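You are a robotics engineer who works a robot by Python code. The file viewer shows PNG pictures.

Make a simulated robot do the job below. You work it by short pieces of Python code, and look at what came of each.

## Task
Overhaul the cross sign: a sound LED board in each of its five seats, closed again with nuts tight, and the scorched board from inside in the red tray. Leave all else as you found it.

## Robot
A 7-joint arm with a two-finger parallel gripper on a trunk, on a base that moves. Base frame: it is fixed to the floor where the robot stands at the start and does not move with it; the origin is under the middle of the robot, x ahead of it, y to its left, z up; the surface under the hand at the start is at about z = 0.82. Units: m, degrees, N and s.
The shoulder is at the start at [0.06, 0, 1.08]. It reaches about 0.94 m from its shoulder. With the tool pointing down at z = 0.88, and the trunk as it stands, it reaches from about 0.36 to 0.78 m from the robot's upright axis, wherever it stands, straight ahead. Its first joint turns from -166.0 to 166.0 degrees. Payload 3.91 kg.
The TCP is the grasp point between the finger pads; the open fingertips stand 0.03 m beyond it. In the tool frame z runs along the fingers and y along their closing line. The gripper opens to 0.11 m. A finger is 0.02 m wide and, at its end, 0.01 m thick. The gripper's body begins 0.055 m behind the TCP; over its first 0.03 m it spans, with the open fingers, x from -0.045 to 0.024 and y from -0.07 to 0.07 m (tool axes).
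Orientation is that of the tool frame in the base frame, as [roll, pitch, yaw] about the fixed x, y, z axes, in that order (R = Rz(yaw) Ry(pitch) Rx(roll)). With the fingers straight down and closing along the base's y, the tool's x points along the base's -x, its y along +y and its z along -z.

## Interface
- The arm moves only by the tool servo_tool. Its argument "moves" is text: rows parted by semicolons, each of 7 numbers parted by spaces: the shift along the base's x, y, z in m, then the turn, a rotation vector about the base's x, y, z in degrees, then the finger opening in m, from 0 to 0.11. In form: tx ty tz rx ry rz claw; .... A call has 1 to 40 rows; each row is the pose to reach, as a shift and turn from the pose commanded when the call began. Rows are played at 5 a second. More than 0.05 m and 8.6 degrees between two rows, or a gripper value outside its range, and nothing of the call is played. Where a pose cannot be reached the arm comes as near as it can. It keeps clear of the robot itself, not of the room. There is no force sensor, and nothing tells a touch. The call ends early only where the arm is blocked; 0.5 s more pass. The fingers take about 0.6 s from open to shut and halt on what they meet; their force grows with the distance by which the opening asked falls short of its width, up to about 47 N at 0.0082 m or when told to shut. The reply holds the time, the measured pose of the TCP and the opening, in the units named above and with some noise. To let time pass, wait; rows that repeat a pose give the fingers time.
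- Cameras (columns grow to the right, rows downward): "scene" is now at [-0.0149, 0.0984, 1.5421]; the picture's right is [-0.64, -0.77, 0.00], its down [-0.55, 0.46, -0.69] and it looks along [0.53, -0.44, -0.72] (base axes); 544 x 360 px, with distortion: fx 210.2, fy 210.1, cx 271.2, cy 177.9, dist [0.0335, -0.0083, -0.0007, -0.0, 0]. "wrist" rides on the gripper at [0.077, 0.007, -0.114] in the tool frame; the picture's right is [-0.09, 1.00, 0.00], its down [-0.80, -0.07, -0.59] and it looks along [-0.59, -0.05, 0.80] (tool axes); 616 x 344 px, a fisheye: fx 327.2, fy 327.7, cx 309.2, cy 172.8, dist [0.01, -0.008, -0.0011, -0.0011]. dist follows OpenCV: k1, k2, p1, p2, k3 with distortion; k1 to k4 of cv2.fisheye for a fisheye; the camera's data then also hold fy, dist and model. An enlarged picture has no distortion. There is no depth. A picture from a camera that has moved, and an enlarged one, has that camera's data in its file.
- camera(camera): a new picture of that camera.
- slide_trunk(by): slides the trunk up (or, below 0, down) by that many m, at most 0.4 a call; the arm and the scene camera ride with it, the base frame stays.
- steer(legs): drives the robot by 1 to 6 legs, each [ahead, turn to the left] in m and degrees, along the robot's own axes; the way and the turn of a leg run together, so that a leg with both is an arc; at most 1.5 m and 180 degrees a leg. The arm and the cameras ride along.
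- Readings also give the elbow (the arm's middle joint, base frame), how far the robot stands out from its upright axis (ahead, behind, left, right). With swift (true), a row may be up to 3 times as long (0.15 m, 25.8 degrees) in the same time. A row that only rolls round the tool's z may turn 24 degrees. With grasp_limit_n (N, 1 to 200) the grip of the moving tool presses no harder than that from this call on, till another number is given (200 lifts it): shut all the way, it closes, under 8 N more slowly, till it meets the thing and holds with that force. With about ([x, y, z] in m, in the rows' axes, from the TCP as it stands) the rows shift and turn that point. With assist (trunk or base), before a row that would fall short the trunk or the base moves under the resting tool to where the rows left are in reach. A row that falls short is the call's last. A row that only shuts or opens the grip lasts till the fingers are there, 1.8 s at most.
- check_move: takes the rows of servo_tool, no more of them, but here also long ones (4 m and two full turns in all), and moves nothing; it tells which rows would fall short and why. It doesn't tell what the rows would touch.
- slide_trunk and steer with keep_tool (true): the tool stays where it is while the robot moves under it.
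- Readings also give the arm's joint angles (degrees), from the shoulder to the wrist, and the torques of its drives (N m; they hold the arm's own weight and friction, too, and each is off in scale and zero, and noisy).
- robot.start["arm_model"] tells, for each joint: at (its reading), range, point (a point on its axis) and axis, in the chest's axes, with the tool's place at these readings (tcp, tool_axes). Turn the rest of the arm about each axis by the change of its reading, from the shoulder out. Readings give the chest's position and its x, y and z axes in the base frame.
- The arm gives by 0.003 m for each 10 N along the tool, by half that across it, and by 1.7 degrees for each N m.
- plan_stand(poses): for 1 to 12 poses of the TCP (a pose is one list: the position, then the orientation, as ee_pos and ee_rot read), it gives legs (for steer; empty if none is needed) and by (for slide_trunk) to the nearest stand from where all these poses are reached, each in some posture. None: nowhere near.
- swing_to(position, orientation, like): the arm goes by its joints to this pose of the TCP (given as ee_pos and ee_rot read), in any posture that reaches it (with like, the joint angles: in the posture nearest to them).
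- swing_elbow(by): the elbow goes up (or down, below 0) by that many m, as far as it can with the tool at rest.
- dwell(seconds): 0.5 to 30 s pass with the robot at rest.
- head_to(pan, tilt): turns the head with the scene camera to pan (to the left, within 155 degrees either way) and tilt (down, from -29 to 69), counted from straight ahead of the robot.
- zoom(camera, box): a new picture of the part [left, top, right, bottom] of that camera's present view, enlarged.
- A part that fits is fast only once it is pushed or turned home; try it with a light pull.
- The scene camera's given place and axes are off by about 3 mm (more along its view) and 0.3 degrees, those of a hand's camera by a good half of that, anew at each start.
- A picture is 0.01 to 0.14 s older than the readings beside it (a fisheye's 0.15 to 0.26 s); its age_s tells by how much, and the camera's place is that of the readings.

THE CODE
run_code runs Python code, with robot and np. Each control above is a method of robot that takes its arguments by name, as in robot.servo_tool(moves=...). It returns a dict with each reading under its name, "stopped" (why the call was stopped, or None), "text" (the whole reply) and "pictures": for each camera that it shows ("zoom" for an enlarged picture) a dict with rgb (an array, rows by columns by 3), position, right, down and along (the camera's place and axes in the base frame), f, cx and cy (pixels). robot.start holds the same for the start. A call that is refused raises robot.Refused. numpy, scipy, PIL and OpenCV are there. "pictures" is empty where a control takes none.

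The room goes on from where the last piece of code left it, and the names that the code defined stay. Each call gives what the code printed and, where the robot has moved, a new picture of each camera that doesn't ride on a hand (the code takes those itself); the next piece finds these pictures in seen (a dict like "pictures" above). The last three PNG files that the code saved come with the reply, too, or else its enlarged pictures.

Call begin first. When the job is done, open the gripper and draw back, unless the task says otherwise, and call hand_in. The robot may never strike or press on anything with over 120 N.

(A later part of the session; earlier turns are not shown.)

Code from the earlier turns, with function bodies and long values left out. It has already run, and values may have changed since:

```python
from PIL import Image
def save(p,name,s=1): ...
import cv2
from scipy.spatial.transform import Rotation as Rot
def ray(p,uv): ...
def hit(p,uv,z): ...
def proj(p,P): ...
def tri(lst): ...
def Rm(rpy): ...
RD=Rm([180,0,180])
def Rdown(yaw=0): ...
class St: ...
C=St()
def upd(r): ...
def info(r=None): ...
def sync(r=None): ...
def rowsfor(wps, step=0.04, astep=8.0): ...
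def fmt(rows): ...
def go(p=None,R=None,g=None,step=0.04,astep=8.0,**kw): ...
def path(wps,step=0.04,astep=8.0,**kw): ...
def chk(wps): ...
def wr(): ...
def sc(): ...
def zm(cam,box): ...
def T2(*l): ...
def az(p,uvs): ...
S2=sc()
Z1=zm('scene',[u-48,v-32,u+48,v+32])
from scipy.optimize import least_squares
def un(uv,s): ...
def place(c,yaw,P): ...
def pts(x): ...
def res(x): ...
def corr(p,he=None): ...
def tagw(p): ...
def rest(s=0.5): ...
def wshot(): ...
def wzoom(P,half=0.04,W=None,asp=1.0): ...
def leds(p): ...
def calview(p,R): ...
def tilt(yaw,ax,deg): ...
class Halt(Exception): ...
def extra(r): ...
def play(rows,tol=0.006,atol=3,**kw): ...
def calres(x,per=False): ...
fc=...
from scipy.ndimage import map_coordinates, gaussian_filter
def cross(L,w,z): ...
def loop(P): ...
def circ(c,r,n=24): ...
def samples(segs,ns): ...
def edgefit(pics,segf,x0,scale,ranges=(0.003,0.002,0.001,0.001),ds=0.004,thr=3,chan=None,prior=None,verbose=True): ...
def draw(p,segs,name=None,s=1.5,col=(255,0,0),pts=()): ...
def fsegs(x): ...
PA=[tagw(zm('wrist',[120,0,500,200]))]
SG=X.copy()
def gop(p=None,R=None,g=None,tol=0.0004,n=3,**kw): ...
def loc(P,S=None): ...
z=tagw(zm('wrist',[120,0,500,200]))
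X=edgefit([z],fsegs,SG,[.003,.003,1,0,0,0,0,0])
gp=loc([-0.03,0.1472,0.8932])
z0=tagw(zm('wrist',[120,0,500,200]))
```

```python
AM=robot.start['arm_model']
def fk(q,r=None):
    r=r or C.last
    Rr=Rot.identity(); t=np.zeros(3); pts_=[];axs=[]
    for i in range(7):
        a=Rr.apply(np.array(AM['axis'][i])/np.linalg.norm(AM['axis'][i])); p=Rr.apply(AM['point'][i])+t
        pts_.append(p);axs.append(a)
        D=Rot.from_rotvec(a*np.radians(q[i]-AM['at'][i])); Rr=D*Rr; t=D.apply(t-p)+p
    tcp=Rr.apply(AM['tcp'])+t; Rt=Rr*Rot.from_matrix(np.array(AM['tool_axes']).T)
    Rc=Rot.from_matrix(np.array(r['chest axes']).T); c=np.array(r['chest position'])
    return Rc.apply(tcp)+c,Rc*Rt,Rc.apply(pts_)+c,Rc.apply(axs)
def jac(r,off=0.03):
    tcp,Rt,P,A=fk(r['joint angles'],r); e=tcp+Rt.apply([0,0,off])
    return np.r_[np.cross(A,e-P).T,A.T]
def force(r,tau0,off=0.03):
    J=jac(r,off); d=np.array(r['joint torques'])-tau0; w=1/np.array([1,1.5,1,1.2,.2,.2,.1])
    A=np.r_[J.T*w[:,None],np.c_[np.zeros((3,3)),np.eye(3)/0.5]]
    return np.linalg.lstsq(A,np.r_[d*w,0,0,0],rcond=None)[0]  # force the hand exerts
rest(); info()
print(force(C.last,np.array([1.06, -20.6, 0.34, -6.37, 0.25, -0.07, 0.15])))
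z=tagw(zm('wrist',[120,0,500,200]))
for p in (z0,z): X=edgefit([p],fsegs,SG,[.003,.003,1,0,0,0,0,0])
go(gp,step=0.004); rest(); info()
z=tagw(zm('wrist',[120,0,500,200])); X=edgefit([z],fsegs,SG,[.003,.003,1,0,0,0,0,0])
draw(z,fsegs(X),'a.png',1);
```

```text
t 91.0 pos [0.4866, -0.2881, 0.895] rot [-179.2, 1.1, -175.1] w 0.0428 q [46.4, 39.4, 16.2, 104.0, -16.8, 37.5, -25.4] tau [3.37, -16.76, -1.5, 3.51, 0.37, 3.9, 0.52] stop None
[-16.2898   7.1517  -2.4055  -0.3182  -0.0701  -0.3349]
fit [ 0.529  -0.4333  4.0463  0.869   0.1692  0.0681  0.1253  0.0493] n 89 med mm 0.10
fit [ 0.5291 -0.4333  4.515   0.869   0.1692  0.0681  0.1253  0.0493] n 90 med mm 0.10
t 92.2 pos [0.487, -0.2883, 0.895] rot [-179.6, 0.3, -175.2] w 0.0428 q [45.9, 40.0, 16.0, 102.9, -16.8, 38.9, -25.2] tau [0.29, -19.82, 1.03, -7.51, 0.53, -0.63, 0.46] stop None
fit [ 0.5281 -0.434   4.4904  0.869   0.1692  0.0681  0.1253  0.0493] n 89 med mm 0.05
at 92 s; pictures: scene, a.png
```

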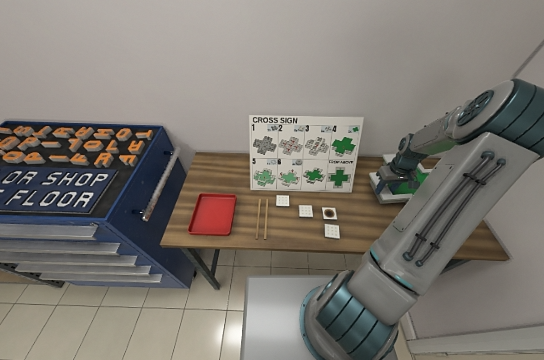

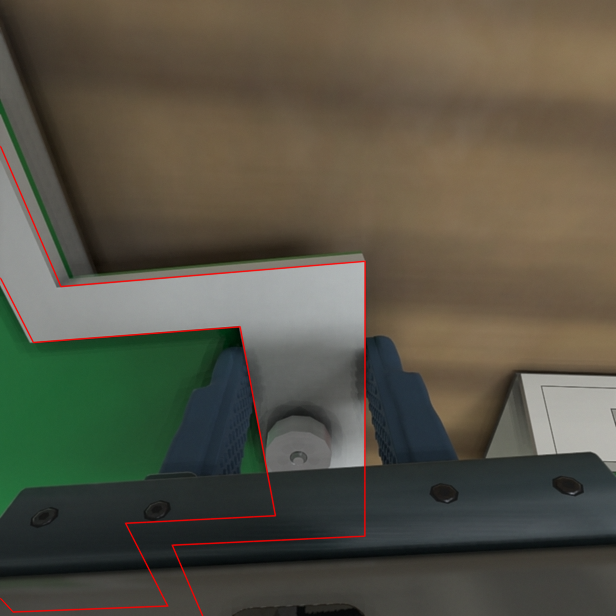

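```python
def ortho(p,c,half,z,n=500):
    g=np.linspace(-half,half,n); Xg,Yg=np.meshgrid(g,g,indexing='ij')
    P=np.c_[c[0]-Xg.ravel(),c[1]-Yg.ravel(),np.full(n*n,z)]   # up = +x, left = +y
    uv=proj(p,P).astype(np.float32).reshape(n,n,2)
    return cv2.remap(p['rgb'],uv[...,0],uv[...,1],cv2.INTER_CUBIC)
go(g=0.066); go(gp+[0,0,0.04]); 
go([0.42,-0.30,1.0],Rdown(-20)); go([0.42,-0.40,1.02],Rdown(-20)); rest(); P2=tagw(zm('wrist',[120,0,500,200]))
X=edgefit([PA[1]],fsegs,SG,[.003,.003,1,0,0,0,0,0])
X=edgefit([P2],fsegs,SG,[.003,.003,1,0,0,0,0,0])
go([0.38,0.0,1.10],RD); go([0.36,0.38,1.10]); robot.head_to(pan=-42,tilt=42); rest()
S=sc(); u,v=proj(S2,[0.53,-0.435,0.86]); Z2=zm('scene',[u-48,v-32,u+48,v+32])
print(Z1['position'],Z2['position'],Z1['along'],Z2['along'])
a=ortho(Z1,(0.50,-0.40),0.22,0.82,600); b=ortho(Z2,(0.50,-0.40),0.22,0.82,600)
d=np.clip(128+3*(b.astype(int)-a),0,255).astype(np.uint8)
Image.fromarray(np.hstack([b,d])).save('a.png')
```

```text
fit [ 0.5293 -0.4327  4.2467  0.869   0.1692  0.0681  0.1253  0.0493] n 344 med mm 0.11
fit [ 0.5301 -0.4327  4.55    0.869   0.1692  0.0681  0.1253  0.0493] n 309 med mm 0.16
[-0.0143  0.0944  1.548 ] [-0.0143  0.0944  1.5485] [ 0.5525 -0.4971 -0.669 ] [ 0.5523 -0.4969 -0.6694]
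at 103 s; pictures: scene, a.png
```

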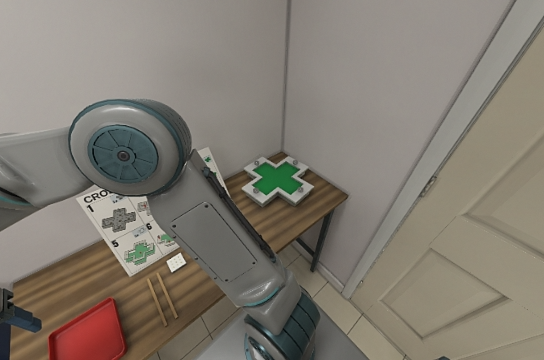

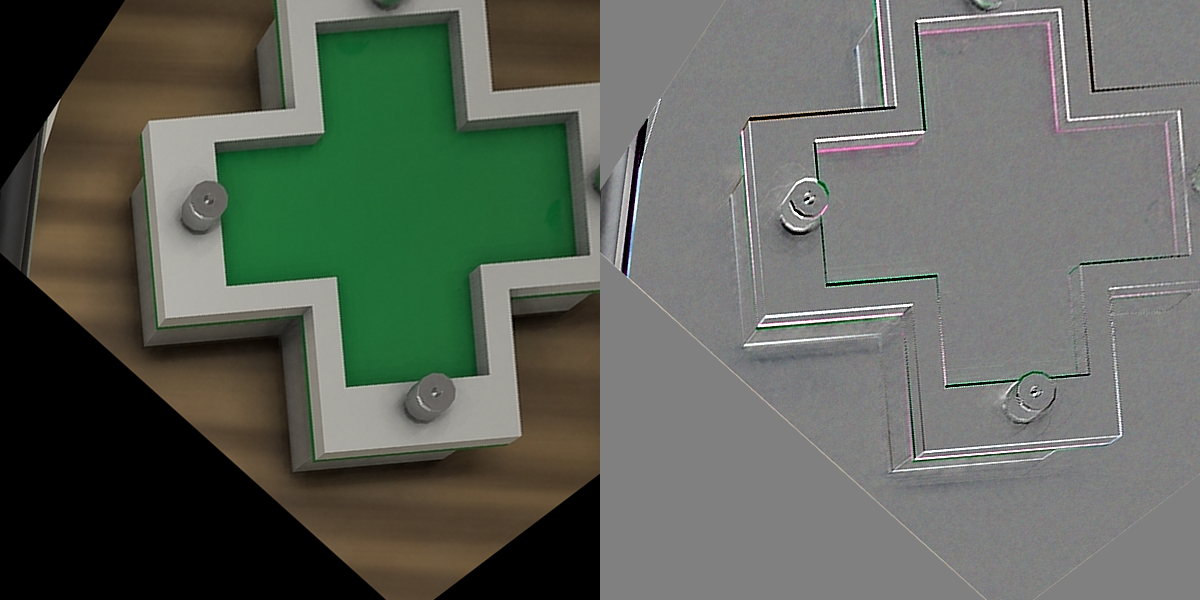

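```python
SG[:3]=[0.5293,-0.4330,4.5]
go([0.38,0.0,1.10]); go([0.38,-0.40,1.05],Rdown(SG[2]-90))
gp=loc([-0.1472,0.028,0.93]); go(gp+[0,0,0.05],g=0.07); go(gp); rest(); info()
z=tagw(zm('wrist',[120,0,500,200])); X=edgefit([z],fsegs,SG,[.003,.003,1,0,0,0,0,0])
gp=loc([-0.1472,0.028,0.8928],X)
go(gp,step=0.015); rest(); info()
e=gp-np.array(C.last['ee_pos']); 
if np.linalg.norm(e)>0.0007: go(gp+e); rest(); info()
z1=tagw(zm('wrist',[120,0,500,200]))
Image.fromarray(np.hstack([draw(z,fsegs(X),s=1),draw(z1,fsegs(X),s=1)])).save('a.png')
```

```text
t 110.8 pos [0.3801, -0.4176, 0.9292] rot [-179.9, 0.1, 94.6] w 0.07 q [57.8, 36.9, 7.3, 99.7, -6.5, 43.7, 38.2] tau [0.94, -23.19, -0.36, -8.01, 0.23, 0.05, 0.11] stop None
fit [ 0.5276 -0.4332  4.1672  0.869   0.1692  0.0681  0.1253  0.0493] n 142 med mm 0.17
t 112.2 pos [0.3799, -0.4172, 0.8944] rot [179.7, 0.1, 94.6] w 0.07 q [57.5, 40.1, 6.7, 100.8, -6.6, 39.1, 38.2] tau [1.27, -21.07, -0.21, -5.49, 0.24, 0.25, 0.1] stop None
t 113.2 pos [0.3798, -0.4171, 0.8944] rot [179.6, 0.4, 94.4] w 0.07 q [57.3, 40.0, 6.5, 100.9, -6.6, 38.8, 38.4] tau [0.36, -18.53, -0.93, -3.24, 0.04, 0.79, 0.11] stop None
at 113 s; pictures: scene, a.png
```

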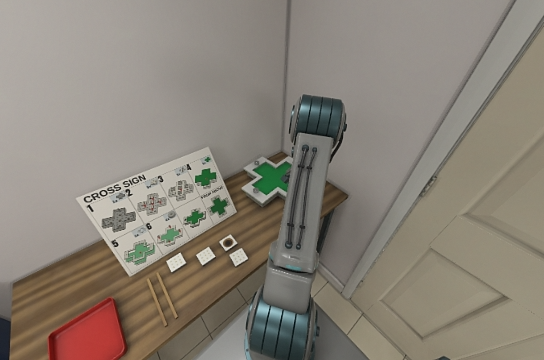

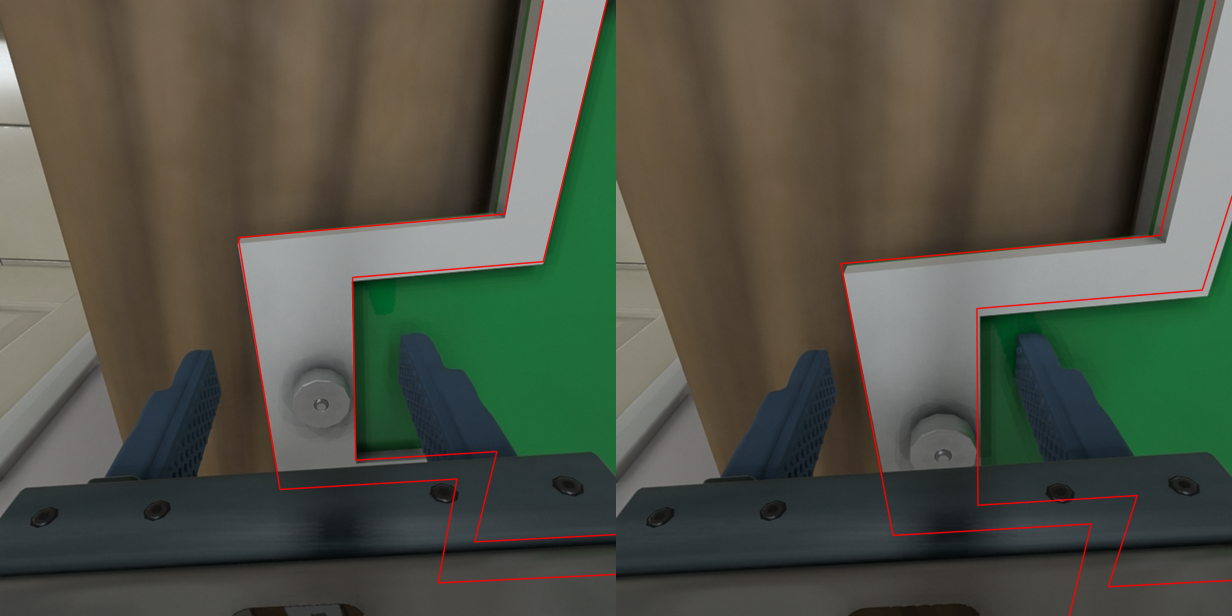

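```python
go(C.p+[0,0,0.0035]); rest(); info()
for pics in ([z1],[z],[z0],[P2],[z1,z,P2]):
    X=edgefit(pics,fsegs,[0.529,-0.433,4.5,0.8715,0.168,0.0675,0.125,0.049],[.003,.003,1,.003]+([.001]*4 if len(pics)>1 else [0]*4),ranges=(0.002,0.002,0.001,0.001,0.0006))
X2=edgefit([PA[0]],fsegs,[0.529,-0.433,4.2,0.872,0.168,0.0675,0.125,0.049],[.003,.003,1,0]+[.001]*4,ranges=(0.002,0.002,0.001,0.001,0.0006))
```

```text
t 114.2 pos [0.3795, -0.4154, 0.8953] rot [-179.7, 0.2, 94.5] w 0.0697 q [57.0, 40.0, 6.2, 100.9, -6.8, 39.4, 38.6] tau [1.06, -22.08, -0.33, -7.01, 0.22, 0.44, 0.07] stop None
fit [ 0.5281 -0.4331  4.7254  0.8731  0.168   0.0675  0.125   0.049 ] n 103 med mm 0.10
fit [ 0.5269 -0.4324  4.6222  0.8741  0.168   0.0675  0.125   0.049 ] n 146 med mm 0.12
fit [ 0.5276 -0.4325  4.1006  0.8721  0.168   0.0675  0.125   0.049 ] n 100 med mm 0.09
fit [ 0.5287 -0.4324  4.5446  0.8715  0.168   0.0675  0.125   0.049 ] n 312 med mm 0.16
fit [ 0.5248 -0.431   4.5124  0.8774  0.1643  0.0661  0.1218  0.0481] n 499 med mm 0.14
fit [ 0.5277 -0.4331  4.2034  0.872   0.1677  0.0675  0.1242  0.0488] n 549 med mm 0.14
at 114 s; pictures: scene
```

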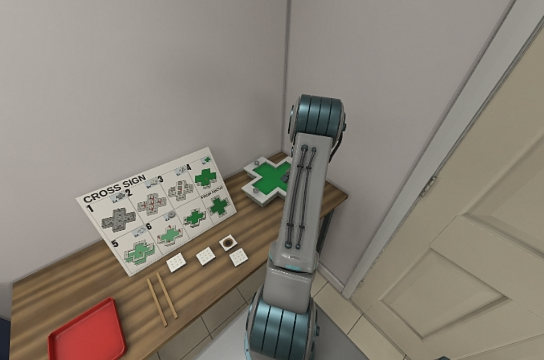

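```python
SG=np.array([0.5277,-0.4328,4.55,0.8725,0.1675,0.0675,0.124,0.0488]); SIGN_HOME=SG.copy(); SIGN_HOME[2]=4.2
go(g=0.0,grasp_limit_n=200); rest(); info(); tau0=np.array(C.last['joint torques'])
ax=np.array([np.cos(np.radians(4.55)),np.sin(np.radians(4.55)),0])
p0=C.p.copy(); m0=np.array(C.last['ee_pos'])
for d in (0.01,0.016,0.022,0.03):
    r=go(p0-ax*d,step=0.003,tol=0.02,atol=5); F=force(r,tau0)
    print(d,np.array(r['ee_pos'])-m0,r['ee_rot'],r['gripper_width'],F.round(1),r['joint torques'])
    if np.linalg.norm(F[:3])>55: break
z=tagw(zm('wrist',[120,0,500,200])); save(z,'a.png')
```

```text
t 115.6 pos [0.38, -0.4152, 0.8953] rot [-179.7, 0.1, 94.5] w 0.0426 q [57.0, 40.0, 6.3, 100.9, -6.8, 39.4, 38.6] tau [2.79, -23.2, -1.7, -7.55, 0.0, -0.01, 0.12] stop None
0.01 [-0.0036  0.0011 -0.0015] [179.8, 0.1, 94.9] 0.0429 [-15.8   2.6  -2.9   0.4  -0.6  -0. ] [10.7, -19.44, -6.22, -1.23, -0.88, 2.81, 0.14]
0.016 [-0.0113 -0.0011 -0.0009] [179.6, 0.3, 95.1] 0.0429 [-13.1   4.3   0.5  -0.1   0.   -0.5] [7.62, -21.57, -6.02, -2.02, -0.76, 2.69, 0.61]
0.022 [-0.0153 -0.0009  0.0008] [179.5, 0.2, 95.2] 0.0429 [-12.9   2.2  -4.4  -0.1   0.1  -0.7] [8.78, -19.08, -6.4, -2.03, -0.78, 2.37, 0.84]
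0.03 [-0.0252 -0.002   0.0007] [179.5, 0.3, 95.2] 0.0429 [-12.8   3.9   2.    0.    0.1  -0.5] [8.1, -21.63, -5.68, -3.4, -0.66, 2.78, 0.67]
at 119 s; pictures: scene, a.png
```

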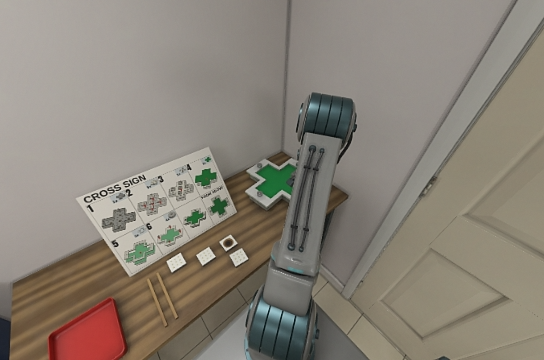

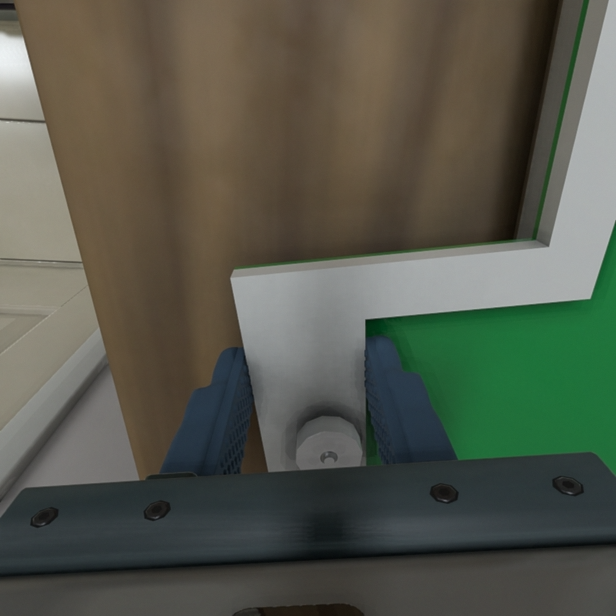

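```python
gl=Rot.from_euler('z',-SG[2],degrees=True).apply(p0-np.r_[SG[:2],0])
def signpose(c,yaw): return place(c,yaw,gl).squeeze(), Rdown(yaw-90)
a=np.array([0.5277,-0.4328])+0.068*ax[:2]-0.03*ax[:2]; h=4.55
wps=[]
for i in range(16):
    a=a-0.005*np.array([np.cos(np.radians(h)),np.sin(np.radians(h))]); wps.append((a.copy(),h))
for i in range(40):
    h-=49.55/40; a=a-0.00135*np.array([np.cos(np.radians(h)),np.sin(np.radians(h))]); wps.append((a.copy(),h))
rows=[]
for a,h in wps:
    c=a-0.068*np.array([np.cos(np.radians(h)),np.sin(np.radians(h))]); p,R=signpose(c,h); rows.append((p,R,0.0))
print(c,h,p)
for k in range(0,len(rows),14):
    r=play(rows[k:k+14],tol=0.015,atol=5); print(np.array(r['ee_pos'])-C.p,r['ee_rot'],r['gripper_width'],r['joint torques'])
rest(); z=tagw(zm('wrist',[120,0,500,200])); save(z,'a.png')
```

```text
[ 0.3888 -0.3694] -45.00000000000002 [ 0.3052 -0.2434  0.8947]
[ 0.0073 -0.0006  0.0002] [179.4, 0.4, 95.7] 0.0424 [9.93, -18.52, -5.88, -3.3, -0.56, 1.7, 0.51]
[ 0.0026 -0.0023  0.0005] [179.8, 0.4, 81.0] 0.0424 [2.29, -17.89, -1.96, -2.32, 0.59, 1.21, 1.06]
[ 0.0001 -0.0029  0.0011] [-179.8, 0.5, 64.0] 0.0424 [1.26, -15.78, -1.49, -2.05, 0.78, 1.01, 1.36]
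[-0.     -0.0047  0.0011] [-180.0, 0.4, 46.7] 0.0426 [-0.42, -15.11, -0.9, -1.55, 1.02, 0.64, 1.7]
at 133 s; pictures: scene, a.png
```

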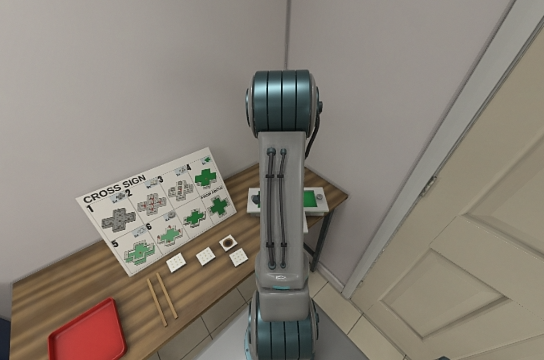

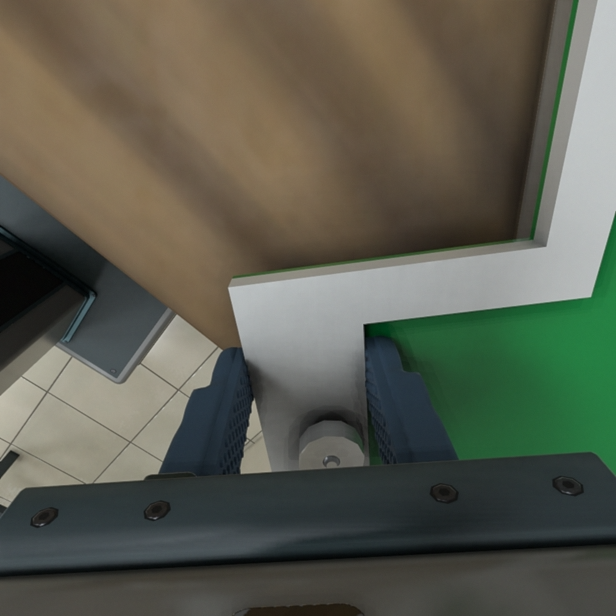

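```python
m=np.array(C.last['ee_pos']); go(np.r_[m[:2],C.p[2]],Rdown(-133.3),tol=0.01); go(g=0.066); go(C.p+[0,0,0.05]); go([0.33,-0.37,1.08],Rdown(-60),g=0.11); go([0.335,-0.375,1.10],RD); rest(); info()
def signfit(x0=None,box=[120,0,500,200],rg=(0.004,0.003,0.002,0.001,0.001),zfree=True):
    z=tagw(zm('wrist',box)); x0=SG if x0 is None else x0
    X=edgefit([z],fsegs,x0,[.003,.003,1,.003 if zfree else 0,0,0,0,0],ranges=rg); return z,X
x0=SG.copy(); x0[:3]=[0.389,-0.374,-43.3]
z,X=signfit(x0,rg=(0.008,0.005,0.003,0.002,0.001,0.001))
draw(z,fsegs(X),'a.png',1.3);
```

```text
t 139.6 pos [0.3366, -0.3772, 1.0995] rot [-179.7, 0.2, -179.8] w 0.1101 q [63.1, 15.8, 11.2, 102.3, -3.5, 61.9, -50.8] tau [1.16, -16.43, -0.59, -9.71, 0.26, 0.04, 0.17] stop None
fit [  0.395   -0.3677 -41.1906   0.8711   0.1675   0.0675   0.124    0.0488] n 546 med mm 0.13
at 140 s; pictures: scene, a.png
```

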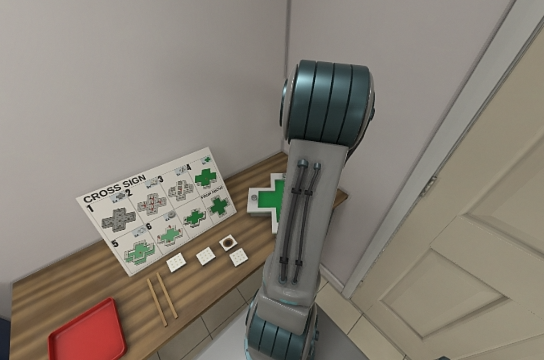

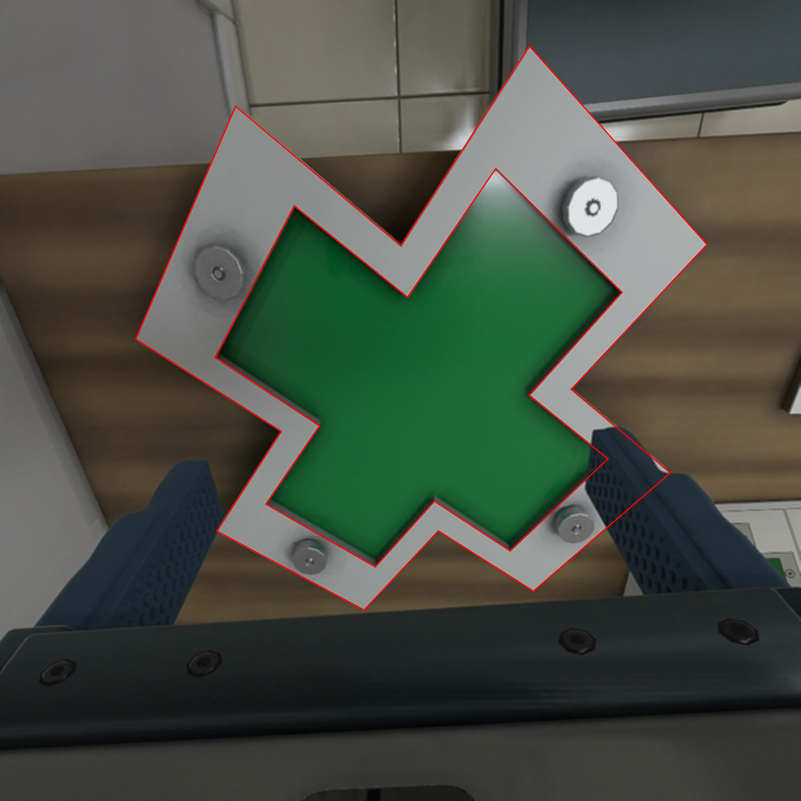

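```python
SG[:3]=X[:3]
NL={'NL':(-0.141,0),'NR':(0,-0.141),'FR':(0.141,0),'FL':(0,0.141)}
NP={k:loc([v[0],v[1],0.8865]) for k,v in NL.items()}; print(NP)
n=NP['NL']
go([n[0],n[1],1.0],RD,g=0.05); go([n[0],n[1],0.935]); rest(); info()
za=wzoom(n,0.022)
go(R=Rdown(-90),astep=20); rest(); zb=wzoom(n,0.022); 
go([n[0],n[1],0.93],Rdown(30),astep=20); rest(); 
zc=wzoom(NP['FL'],0.022); 
Image.fromarray(np.hstack([draw(za,loop(circ(n,0.0135)),s=0.8,pts=[n]),draw(zb,loop(circ(n,0.0135)),s=0.8,pts=[n]),draw(zc,[],s=0.8)])).save('a.png')
```

```text
{'NL': array([ 0.2889, -0.2749,  0.8865]), 'NR': array([ 0.3021, -0.4738,  0.8865]), 'FR': array([ 0.5011, -0.4606,  0.8865]), 'FL': array([ 0.4878, -0.2616,  0.8865])}
t 142.2 pos [0.2899, -0.2747, 0.9341] rot [-179.8, 0.1, -179.9] w 0.0499 q [60.5, 19.0, 11.7, 132.9, -8.0, 28.4, -42.5] tau [0.96, -14.64, -0.53, -5.74, 0.23, 0.08, 0.1] stop None
at 146 s; pictures: scene, a.png
```

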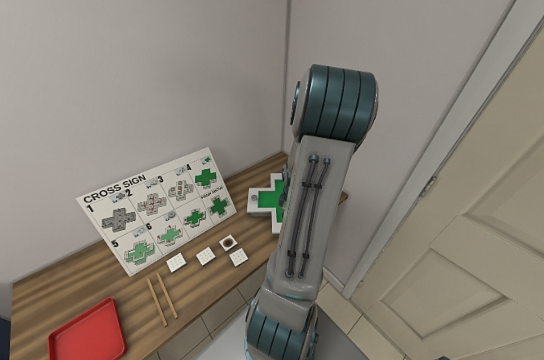

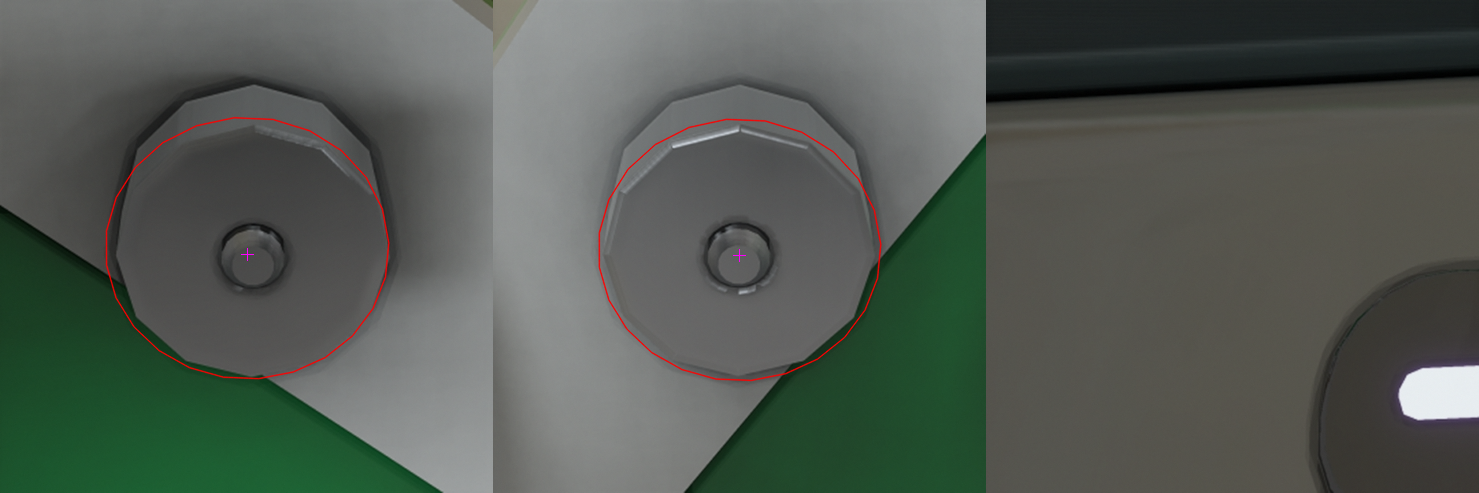

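```python
NH=0.011
def gon(c,r,ph,n=12): return np.array([[c[0]+r*np.cos(a),c[1]+r*np.sin(a),c[2]] for a in np.radians(ph)+np.arange(n)*2*np.pi/n])
def nutsegf(p,x0):
    d=np.array(p['position'])[:2]-np.array(x0[:2]); d/=np.linalg.norm(d)
    angs=np.radians(x0[3]+15+30*np.arange(12)); face=np.cos(angs)*d[0]+np.sin(angs)*d[1]
    def f(x):
        h=x[4] if len(x)>4 else NH; R=x[5] if len(x)>5 else 0.013
        top=loop(gon([x[0],x[1],x[2]-0.0004],R,x[3])); bot=loop(gon([x[0],x[1],x[2]-h],R,x[3]))
        return [top[i] for i in range(12) if face[i]<0.1]+[bot[i] for i in range(12) if face[i]>0.35]
    return f
def nutfit(p,c,zfree=False,verbose=True,rg=(0.002,0.0012,0.0008,0.0005)):
    best=None
    im=gaussian_filter(p['rgb'].astype(float),(1.2,1.2,0)); gm=np.sqrt((np.array(np.gradient(im,axis=(0,1)))**2).sum((0,3))); gm=np.minimum(gm,8)
    for ph in np.arange(0,30,5):
        x0=np.r_[c,ph]; sf=nutsegf(p,x0)
        x=edgefit([p],sf,x0,[.002,.002,.002 if zfree else 0,10],ranges=rg,ds=0.0008,thr=1.2,verbose=False)
        sg=sf(x); P,_=samples(sg,[10]*len(sg)); uv=proj(p,P); s=map_coordinates(gm,[uv[:,1],uv[:,0]],order=1).mean()
        if best is None or s>best[0]: best=(s,x,sg)
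    best[1][3]%=30
    if verbose: print('nut',best[1],'score %.1f'%best[0])
    return best[1],best[2]
ims=[]
for p in (za,zb):
    x,sg=nutfit(p,n,True); x,sg=nutfit(p,n)
    x2=edgefit([p],nutsegf(p,x),np.r_[x,0.011,0.013],[.002,.002,0,10,.002,.001],ranges=(0.001,0.0006,0.0004),ds=0.0008,thr=1.2)
    ims.append(draw(p,nutsegf(p,x)(x2),s=0.8,pts=[x2[:3]]))
Image.fromarray(np.hstack(ims)).save('a.png')
```

```text
nut [ 0.2893 -0.2743  0.887  24.699 ] score 6.8
nut [ 0.2895 -0.2744  0.8865 24.6455] score 6.8
fit [ 0.2894 -0.2744  0.8865 24.7845  0.0106  0.0131] n 84 med mm 0.03
nut [ 0.2888 -0.2752  0.8862 24.524 ] score 7.2
nut [ 0.2888 -0.2751  0.8865 24.4775] score 7.2
fit [ 0.2888 -0.275   0.8865 24.494   0.0103  0.0131] n 84 med mm 0.02
at 146 s; pictures: a.png
```

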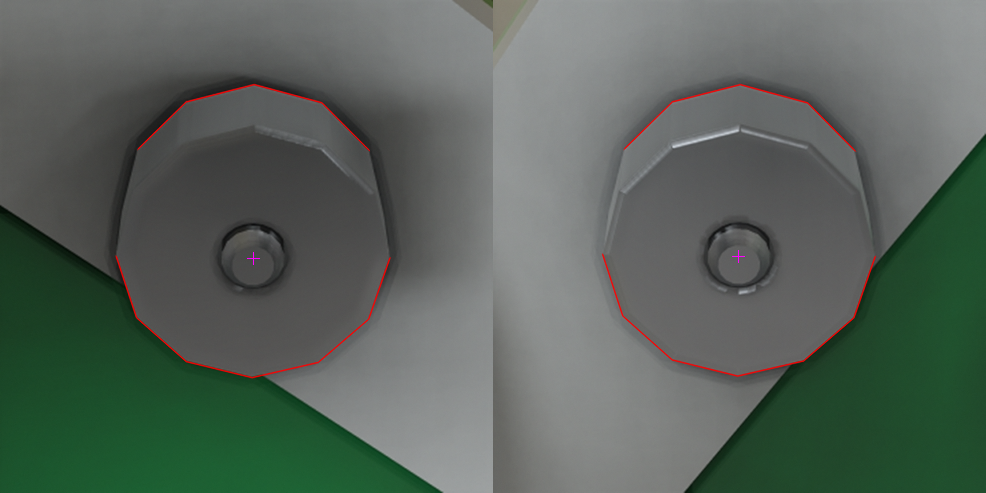

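```python
NH=0.0105; ZN=0.888
def yawnow(): return (C.R*RD.inv()).as_rotvec(degrees=True)[2]
def q7(): return C.last['joint angles'][6]
def roll(deg,dz=0,step=22,g=None,**kw):
    n=max(1,int(np.ceil(abs(deg)/step))); g=C.g if g is None else g
    rows=[(C.p+[0,0,dz*i/n],Rot.from_euler('z',deg*i/n,degrees=True)*C.R,g) for i in range(1,n+1)]
    return play(rows,**kw)
def nudge(p):
    # one feedback step on the measured position
    e=np.array(p)-np.array(C.last['ee_pos']); go(C.p+e); return rest()
def settle(p,tol=0.0005,n=3,gain=0.8):
    for i in range(n):
        e=np.array(p)-np.array(C.last['ee_pos'])
        if np.abs(e).max()<tol: break
        go(C.p+gain*e); rest()
    return np.array(C.last['ee_pos'])-p
go([n[0],n[1],0.93],Rdown(30),g=0.04)
roll(-230.4); rest(); info()
z=wzoom(n,0.022); x,sg=nutfit(z,[n[0],n[1],ZN])
tgt=np.r_[x[:2],0.908]
go(tgt,step=0.012); rest(); print(settle(tgt)); info()
z=wzoom(np.r_[x[:2],ZN],0.03); 
go(g=0.0,grasp_limit_n=200); rest(); info()
for i in range(4):
    r=roll(6,tol=0.01,atol=12); print(r['ee_pos'],r['ee_rot'],r['gripper_width'],r['joint torques'])
z2=wzoom(np.r_[x[:2],ZN],0.03)
Image.fromarray(np.hstack([z['rgb'],z2['rgb']])).save('a.png')
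```

```text
t 150.3 pos [0.289, -0.2761, 0.9299] rot [-179.7, 0.2, -20.5] w 0.04 q [17.6, 23.5, -37.5, 132.6, 27.8, 31.7, 123.6] tau [1.46, -14.36, -2.28, -5.7, 0.21, 0.03, 0.14] stop None
nut [ 0.2888 -0.2753  0.888  24.4671] score 6.1
[ 0.0013 -0.001  -0.0017]
t 154.4 pos [0.2901, -0.2763, 0.9063] rot [-179.7, 0.2, -20.5] w 0.04 q [20.6, 26.5, -34.1, 133.0, 31.9, 28.6, 120.0] tau [1.03, -15.62, -2.63, -5.08, 0.28, 0.02, 0.07] stop None
t 155.5 pos [0.2892, -0.2746, 0.9074] rot [-179.7, 0.3, -20.4] w 0.0236 q [20.5, 26.5, -34.1, 133.1, 31.9, 28.6, 120.0] tau [2.18, -14.82, -3.16, -5.81, 0.24, -0.66, 0.13] stop None
[0.2903, -0.2757, 0.9074] [-179.6, 0.2, -14.3] 0.0231 [2.13, -14.84, -3.17, -5.58, 0.01, -0.33, 0.04]
[0.2902, -0.2756, 0.9074] [-179.6, 0.2, -8.3] 0.0227 [2.29, -14.92, -3.03, -5.26, 0.03, -0.35, 0.0]
[0.2902, -0.2755, 0.9074] [-179.7, 0.1, -2.5] 0.0227 [2.49, -15.34, -3.18, -4.84, 0.01, -0.44, 0.07]
[0.2903, -0.2754, 0.9074] [-179.6, 0.1, 3.6] 0.0227 [2.58, -14.77, -2.69, -5.05, -0.01, -0.25, 0.07]
at 158 s; pictures: scene, a.png
```

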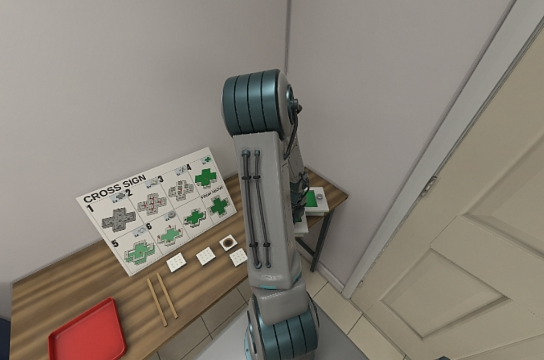

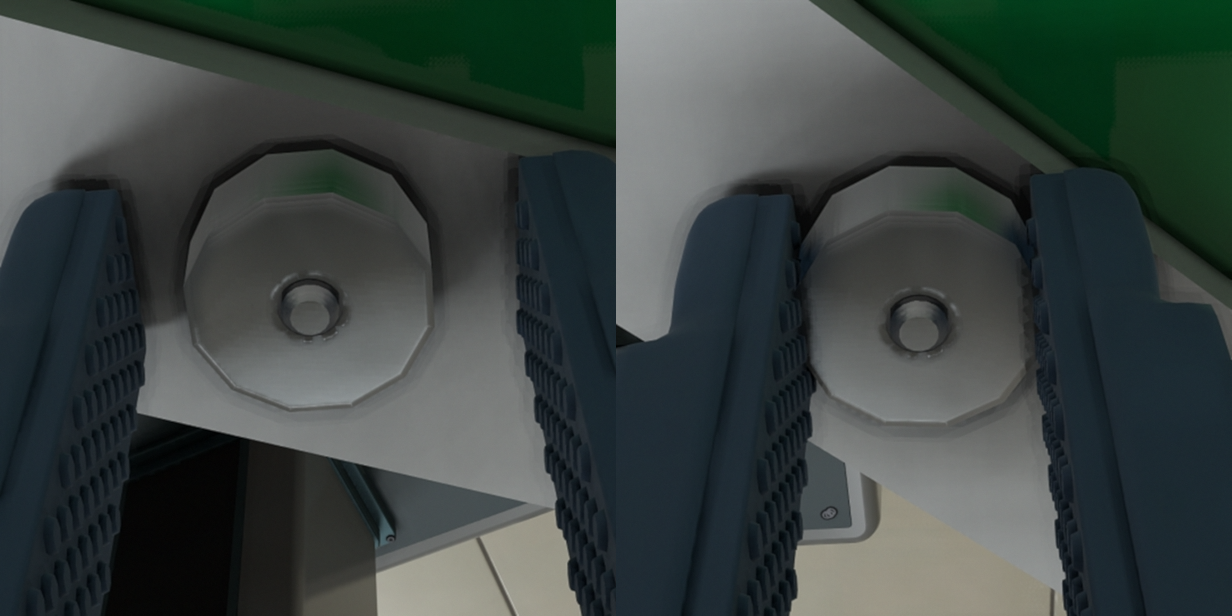

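```python
go(g=0.0,grasp_limit_n=15)
r=roll(276,dz=0.001,tol=0.01,atol=6); info(); print(r['elbow'])
go(g=0.04); rest(); 
c0=np.array([0.2888,-0.2748,ZN+0.001])
def nutz(views,c):
    # height from several views round the axis
    xs=[nutfit(p,c,verbose=False)[0] for p in views]
    A=[];b=[]
    for p,x in zip(views,xs):
        d=(np.array(p['position'])-x[:3]); d=d[:2]/d[2]
        A+= [[1,0,-d[0]],[0,1,-d[1]]]; b+=list(x[:2])
    s=np.linalg.lstsq(np.array(A),np.array(b),rcond=None)[0]
    print('nut xyz',s[:2],c[2]+s[2],'phase',[round(x[3],1) for x in xs],'res',(np.array(A)@s-b).round(4)); return np.r_[s[:2],c[2]+s[2]]
V=[wzoom(c0,0.024)]
for i in range(2):
    roll(-150); rest(); V.append(wzoom(c0,0.024))
info(); nutz(V,c0)
Image.fromarray(np.hstack([cv2.resize(p['rgb'],(400,400)) for p in V])).save('a.png')
```

```text
t 161.3 pos [0.2897, -0.2767, 0.9092] rot [-180.0, 0.3, -80.0] w 0.0235 q [86.9, 28.9, 42.1, 133.1, -38.8, 30.8, -113.7] tau [1.62, -14.85, 1.24, -7.32, 0.02, -0.65, 0.09] stop None
[0.0955, -0.2101, 1.4007]
t 167.0 pos [0.2898, -0.2755, 0.9085] rot [-179.6, 0.0, -20.3] w 0.0405 q [20.5, 26.6, -34.3, 133.0, 32.5, 28.7, 119.2] tau [1.1, -15.15, -2.36, -4.99, 0.19, -0.03, 0.06] stop None
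nut xyz [ 0.2893 -0.2748] 0.8884394771788898 phase [np.float64(2.6), np.float64(18.8), np.float64(15.4)] res [-0.      0.0006 -0.0004 -0.0003  0.0005 -0.0003]
at 167 s; pictures: scene, a.png
```

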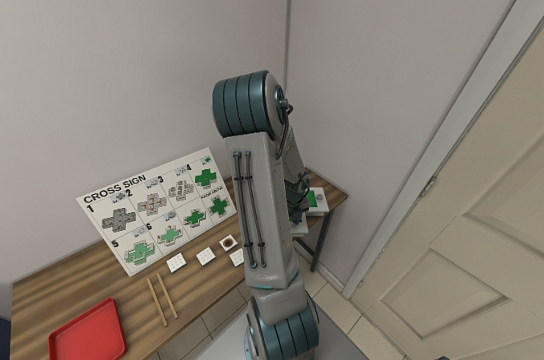

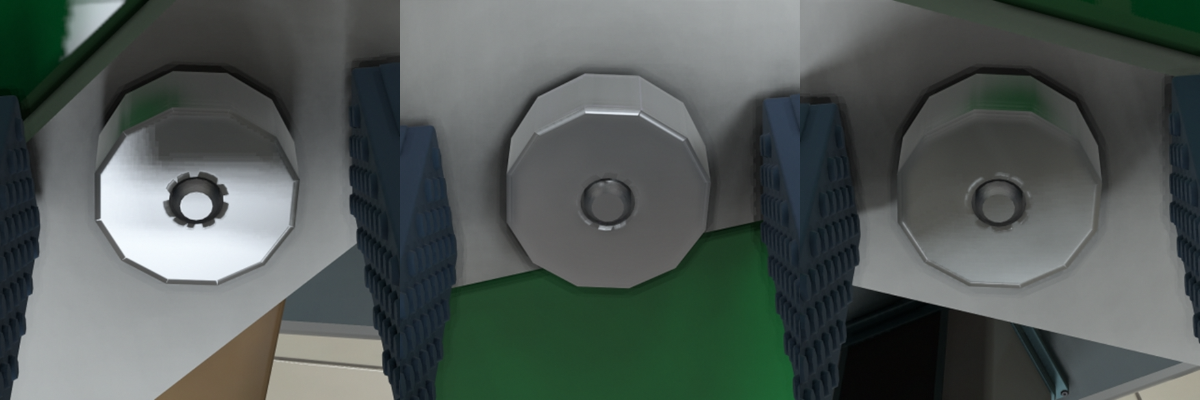

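```python
def nutfit(p,c,zfree=False,verbose=True,span=0.003):
    im=gaussian_filter(p['rgb'].astype(float).mean(2),1.5); gy,gx=np.gradient(im)
    c=np.array(c,float); best=(-1,)
    u0=proj(p,c); Jx=(proj(p,c+[0.001,0,0])-u0); Jy=(proj(p,c+[0,0.001,0])-u0)
    g=np.arange(-span*1000,span*1000+.01,0.25); DX,DY=[a.ravel() for a in np.meshgrid(g,g)]
    off=DX[:,None]*Jx+DY[:,None]*Jy
    for ph in np.arange(0,30,3):
        x0=np.r_[c,ph]; sg=nutsegf(p,x0)(x0); P,D=samples(sg,[6]*len(sg)); uv=proj(p,P); t=proj(p,P+D*0.001)-uv; t/=np.linalg.norm(t,axis=1,keepdims=True)
        Q=uv[None]+off[:,None]; co=[Q[...,1],Q[...,0]]
        a=np.abs(-t[:,1]*map_coordinates(gx,co,order=1)+t[:,0]*map_coordinates(gy,co,order=1))
        s=np.minimum(a,4).mean(1); j=s.argmax()
        if s[j]>best[0]: best=(s[j],np.r_[c+[DX[j]/1000,DY[j]/1000,0],ph])
    x0=best[1]; sf=nutsegf(p,x0)
    x=edgefit([p],sf,x0,[.002,.002,.002 if zfree else 0,10],ranges=(0.0005,0.0003,0.0003),ds=0.0008,thr=1.0,verbose=False)
    sg=sf(x); x[3]%=30
    if verbose: print('nut',x,'score %.1f'%best[0])
    return x,sg
nutz(V,c0)
def nutheight(p,xy,zg):
    x,sg=nutfit(p,[xy[0],xy[1],zg],verbose=False)
    d=(np.array(p['position'])-x[:3]); d=d[:2]/d[2]
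    dz=d@(np.array(xy)-x[:2])/(d@d); lat=np.array(xy)-x[:2]-d*dz
    return zg+dz,np.linalg.norm(lat),x[3],sg
xy=c0[:2]; zn=ZN+0.001; ims=[]
print(nutheight(V[-1],xy,zn)[:3])
def stroke(deg,dz,f=15):
    go(g=0.0,grasp_limit_n=f); w=C.last['gripper_width']
    r=roll(deg,dz=dz,tol=0.01,atol=8); t=r['joint torques']; p=r['ee_pos']
    go(g=0.04); roll(-deg); rest()
    return w,r['gripper_width'],p,t
for i in range(3):
    o=stroke(300,0.001); z=wzoom(np.r_[xy,zn],0.024); zn,lat,ph,sg=nutheight(z,xy,zn+0.001); print('z %.4f lat %.4f ph %.1f'%(zn,lat,ph),o,C.p[2]); ims.append(draw(z,sg,s=0.6))
Image.fromarray(np.hstack(ims)).save('a.png')
```

```text
nut xyz [ 0.2893 -0.2746] 0.8887451456183582 phase [np.float64(16.6), np.float64(15.7), np.float64(16.1)] res [-0.      0.0004 -0.0004 -0.0003  0.0004 -0.0001]
(np.float64(0.8888586605898117), np.float64(0.0002716892762690096), np.float64(16.11408505363307))
z 0.8896 lat 0.0002 ph 20.6 (0.0248, 0.0248, [0.2899, -0.2749, 0.9088], [1.75, -14.54, 1.19, -7.41, 0.08, -0.67, 0.1]) 0.9092800000000001
z 0.8895 lat 0.0014 ph 2.0 (0.0252, 0.0233, [0.2888, -0.2742, 0.9098], [1.5, -16.23, 0.87, -10.06, -0.21, -0.79, 0.1]) 0.9102800000000001
z 0.8903 lat 0.0005 ph 4.4 (0.0252, 0.0248, [0.2899, -0.2742, 0.9114], [1.71, -15.87, 1.43, -8.52, 0.07, -0.51, 0.1]) 0.9112800000000001
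at 197 s; pictures: scene, a.png
```

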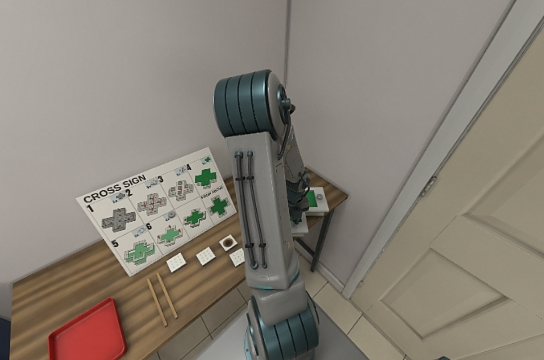

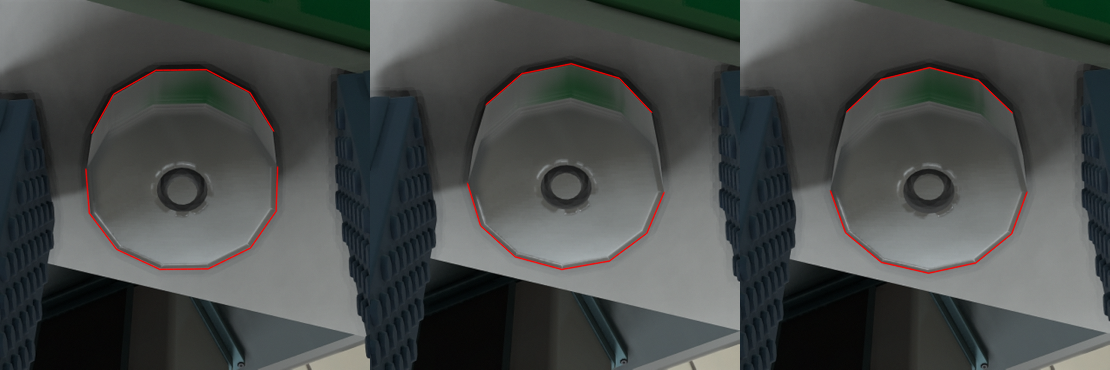

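```python
go(np.r_[C.p[:2],0.9095]); rest()
go(g=0.0,grasp_limit_n=8); rest(); info(); a=wzoom(np.r_[xy,zn],0.03); box=None
r=go(C.p+[0,0,0.006],step=0.002,tol=0.01); rest(); info(); b=wzoom(np.r_[xy,zn+0.005],0.03)
Image.fromarray(np.hstack([a['rgb'],b['rgb']])).save('a.png')
```

```text
t 200.1 pos [0.2912, -0.275, 0.9093] rot [-179.7, 0.2, -20.3] w 0.025 q [21.0, 26.0, -33.3, 133.0, 30.7, 28.5, 121.0] tau [1.52, -14.79, -2.58, -5.1, 0.24, -0.08, 0.14] stop None
t 201.8 pos [0.2901, -0.2766, 0.9136] rot [-179.5, 0.2, -20.2] w 0.0251 q [20.7, 25.5, -34.0, 132.9, 30.1, 29.5, 121.4] tau [2.07, -16.45, -3.58, -6.91, 0.15, -0.43, 0.18] stop None
at 202 s; pictures: scene, a.png
```

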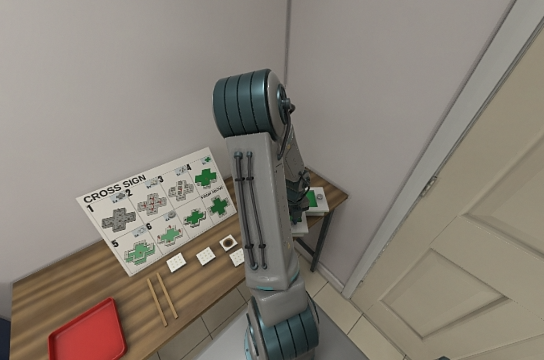

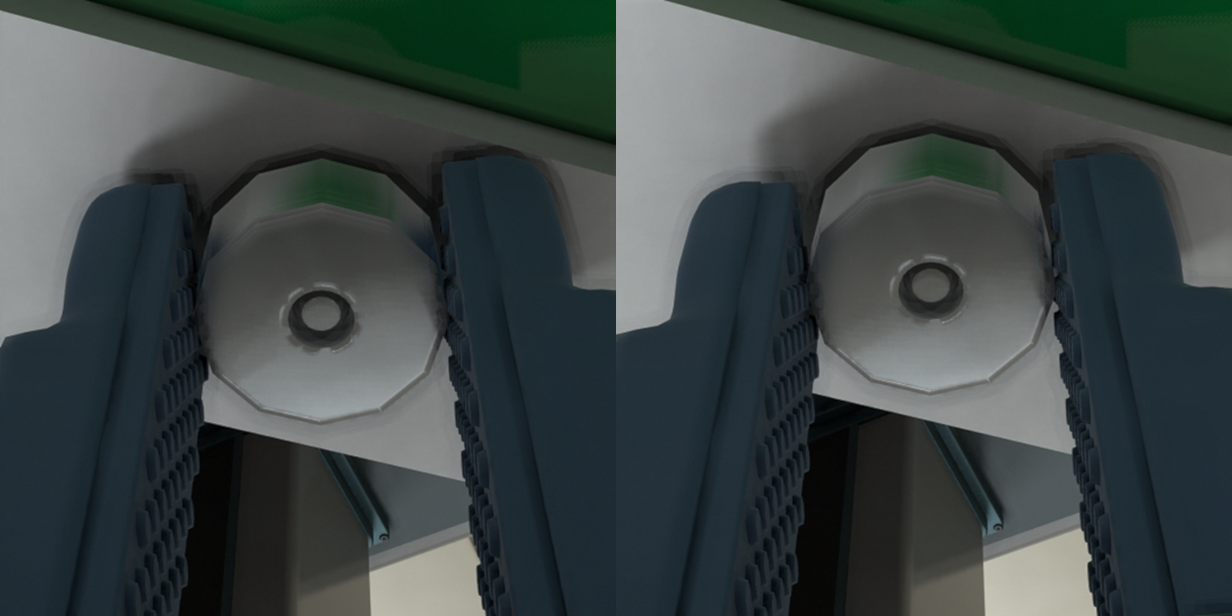

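```python
go(g=0.04); zn=ZN+0.0032
go(np.r_[0.2885,-0.2745,zn+0.020]); roll(-30); rest(); info(); ims=[]
for i in range(6):
    o=stroke(360,0.001); zn+=0.001; z=wzoom(np.r_[xy,zn],0.024); h=nutheight(z,xy,zn); print('exp %.4f z %.4f lat %.4f ph %.1f'%(zn,*h[:3]),o,round(C.p[2],4)); ims.append(draw(z,[],s=0.55))
Image.fromarray(np.vstack([np.hstack(ims[:3]),np.hstack(ims[3:])])).save('a.png'); info()
```

```text
t 204.2 pos [0.2888, -0.2751, 0.9109] rot [-179.9, 0.4, -50.3] w 0.0404 q [14.1, 28.2, -41.7, 132.9, 37.5, 31.3, 144.6] tau [1.29, -14.46, -2.95, -5.2, 0.2, -0.05, 0.02] stop None
exp 0.8922 z 0.8912 lat 0.0007 ph 0.9 (0.0235, 0.0235, [0.2893, -0.2747, 0.9124], [0.67, -14.62, 1.81, -4.87, 0.21, -0.06, 0.16]) 0.9122
exp 0.8932 z 0.8897 lat 0.0003 ph 11.1 (0.0236, 0.0237, [0.2891, -0.2767, 0.9123], [0.56, -14.02, 1.45, -4.73, 0.18, -0.03, 0.12]) 0.9132
exp 0.8942 z 0.8902 lat 0.0008 ph 2.9 (0.0237, 0.0235, [0.2888, -0.2772, 0.9141], [0.44, -14.37, 1.75, -5.21, 0.26, 0.07, 0.17]) 0.9142
exp 0.8952 z 0.8903 lat 0.0017 ph 3.2 (0.0236, 0.0236, [0.2894, -0.2753, 0.9144], [0.97, -13.68, 1.27, -3.26, 0.25, 0.38, 0.17]) 0.9152
exp 0.8962 z 0.8893 lat 0.0003 ph 0.5 (0.0235, 0.0235, [0.2888, -0.2749, 0.9168], [1.04, -14.46, 1.42, -5.21, 0.18, 0.0, 0.14]) 0.9162
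exp 0.8972 z 0.8907 lat 0.0003 ph 2.0 (0.0237, 0.0237, [0.2884, -0.2762, 0.9159], [1.66, -13.81, 1.09, -4.8, 0.09, 0.36, 0.14]) 0.9172
t 266.1 pos [0.2889, -0.2767, 0.9164] rot [-179.9, 0.3, -50.3] w 0.0396 q [14.4, 26.8, -41.2, 132.8, 34.8, 31.4, 147.0] tau [1.45, -14.8, -2.73, -5.24, 0.22, 0.03, 0.09] stop None
at 266 s; pictures: scene, a.png
```

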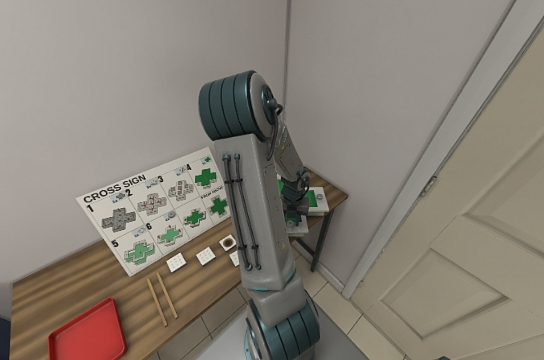

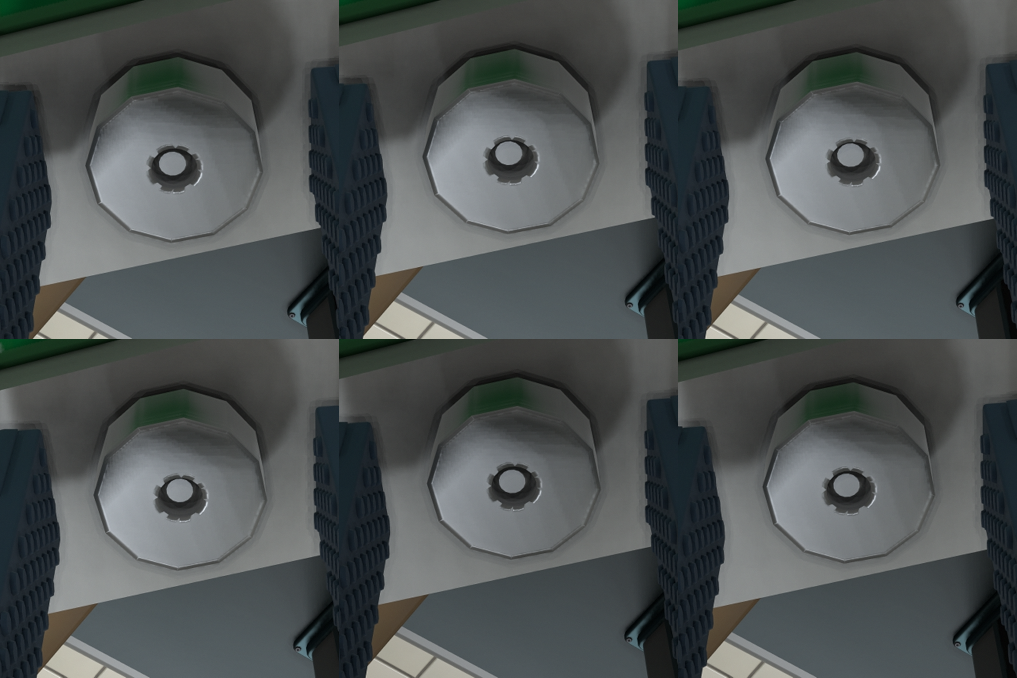

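```python
go(np.r_[0.2885,-0.2745,0.9095]); rest()
go(g=0.0,grasp_limit_n=15); rest(); info()
def hold(): return tagw(zm('wrist',[250,60,370,180]))
ims=[hold()['rgb']]
r=roll(180,dz=0.002,tol=0.01,atol=8); rest(); info(); ims.append(hold()['rgb'])
r=roll(90,dz=0.004,tol=0.01,atol=8); rest(); info(); ims.append(hold()['rgb'])
Image.fromarray(np.hstack([cv2.resize(a,(450,450)) for a in ims])).save('a.png')
```

```text
t 269.0 pos [0.2888, -0.2757, 0.908] rot [-179.9, 0.3, -50.1] w 0.0235 q [15.6, 27.8, -39.8, 133.1, 36.4, 30.2, 145.6] tau [0.6, -14.29, -2.9, -5.13, 0.18, 0.04, 0.12] stop None
t 272.1 pos [0.2889, -0.2758, 0.9106] rot [180.0, 0.2, 129.7] w 0.0235 q [55.2, 22.1, 5.5, 133.4, -4.9, 24.6, 4.5] tau [2.1, -15.66, -1.19, -6.05, 0.05, -0.26, 0.15] stop None
t 274.1 pos [0.2893, -0.2759, 0.9174] rot [-179.8, 0.0, -140.2] w 0.0235 q [76.5, 23.9, 29.7, 133.2, -25.4, 27.9, -65.9] tau [0.93, -14.96, 0.47, -5.42, 0.27, 0.06, 0.17] stop None
at 274 s; pictures: scene, a.png
```

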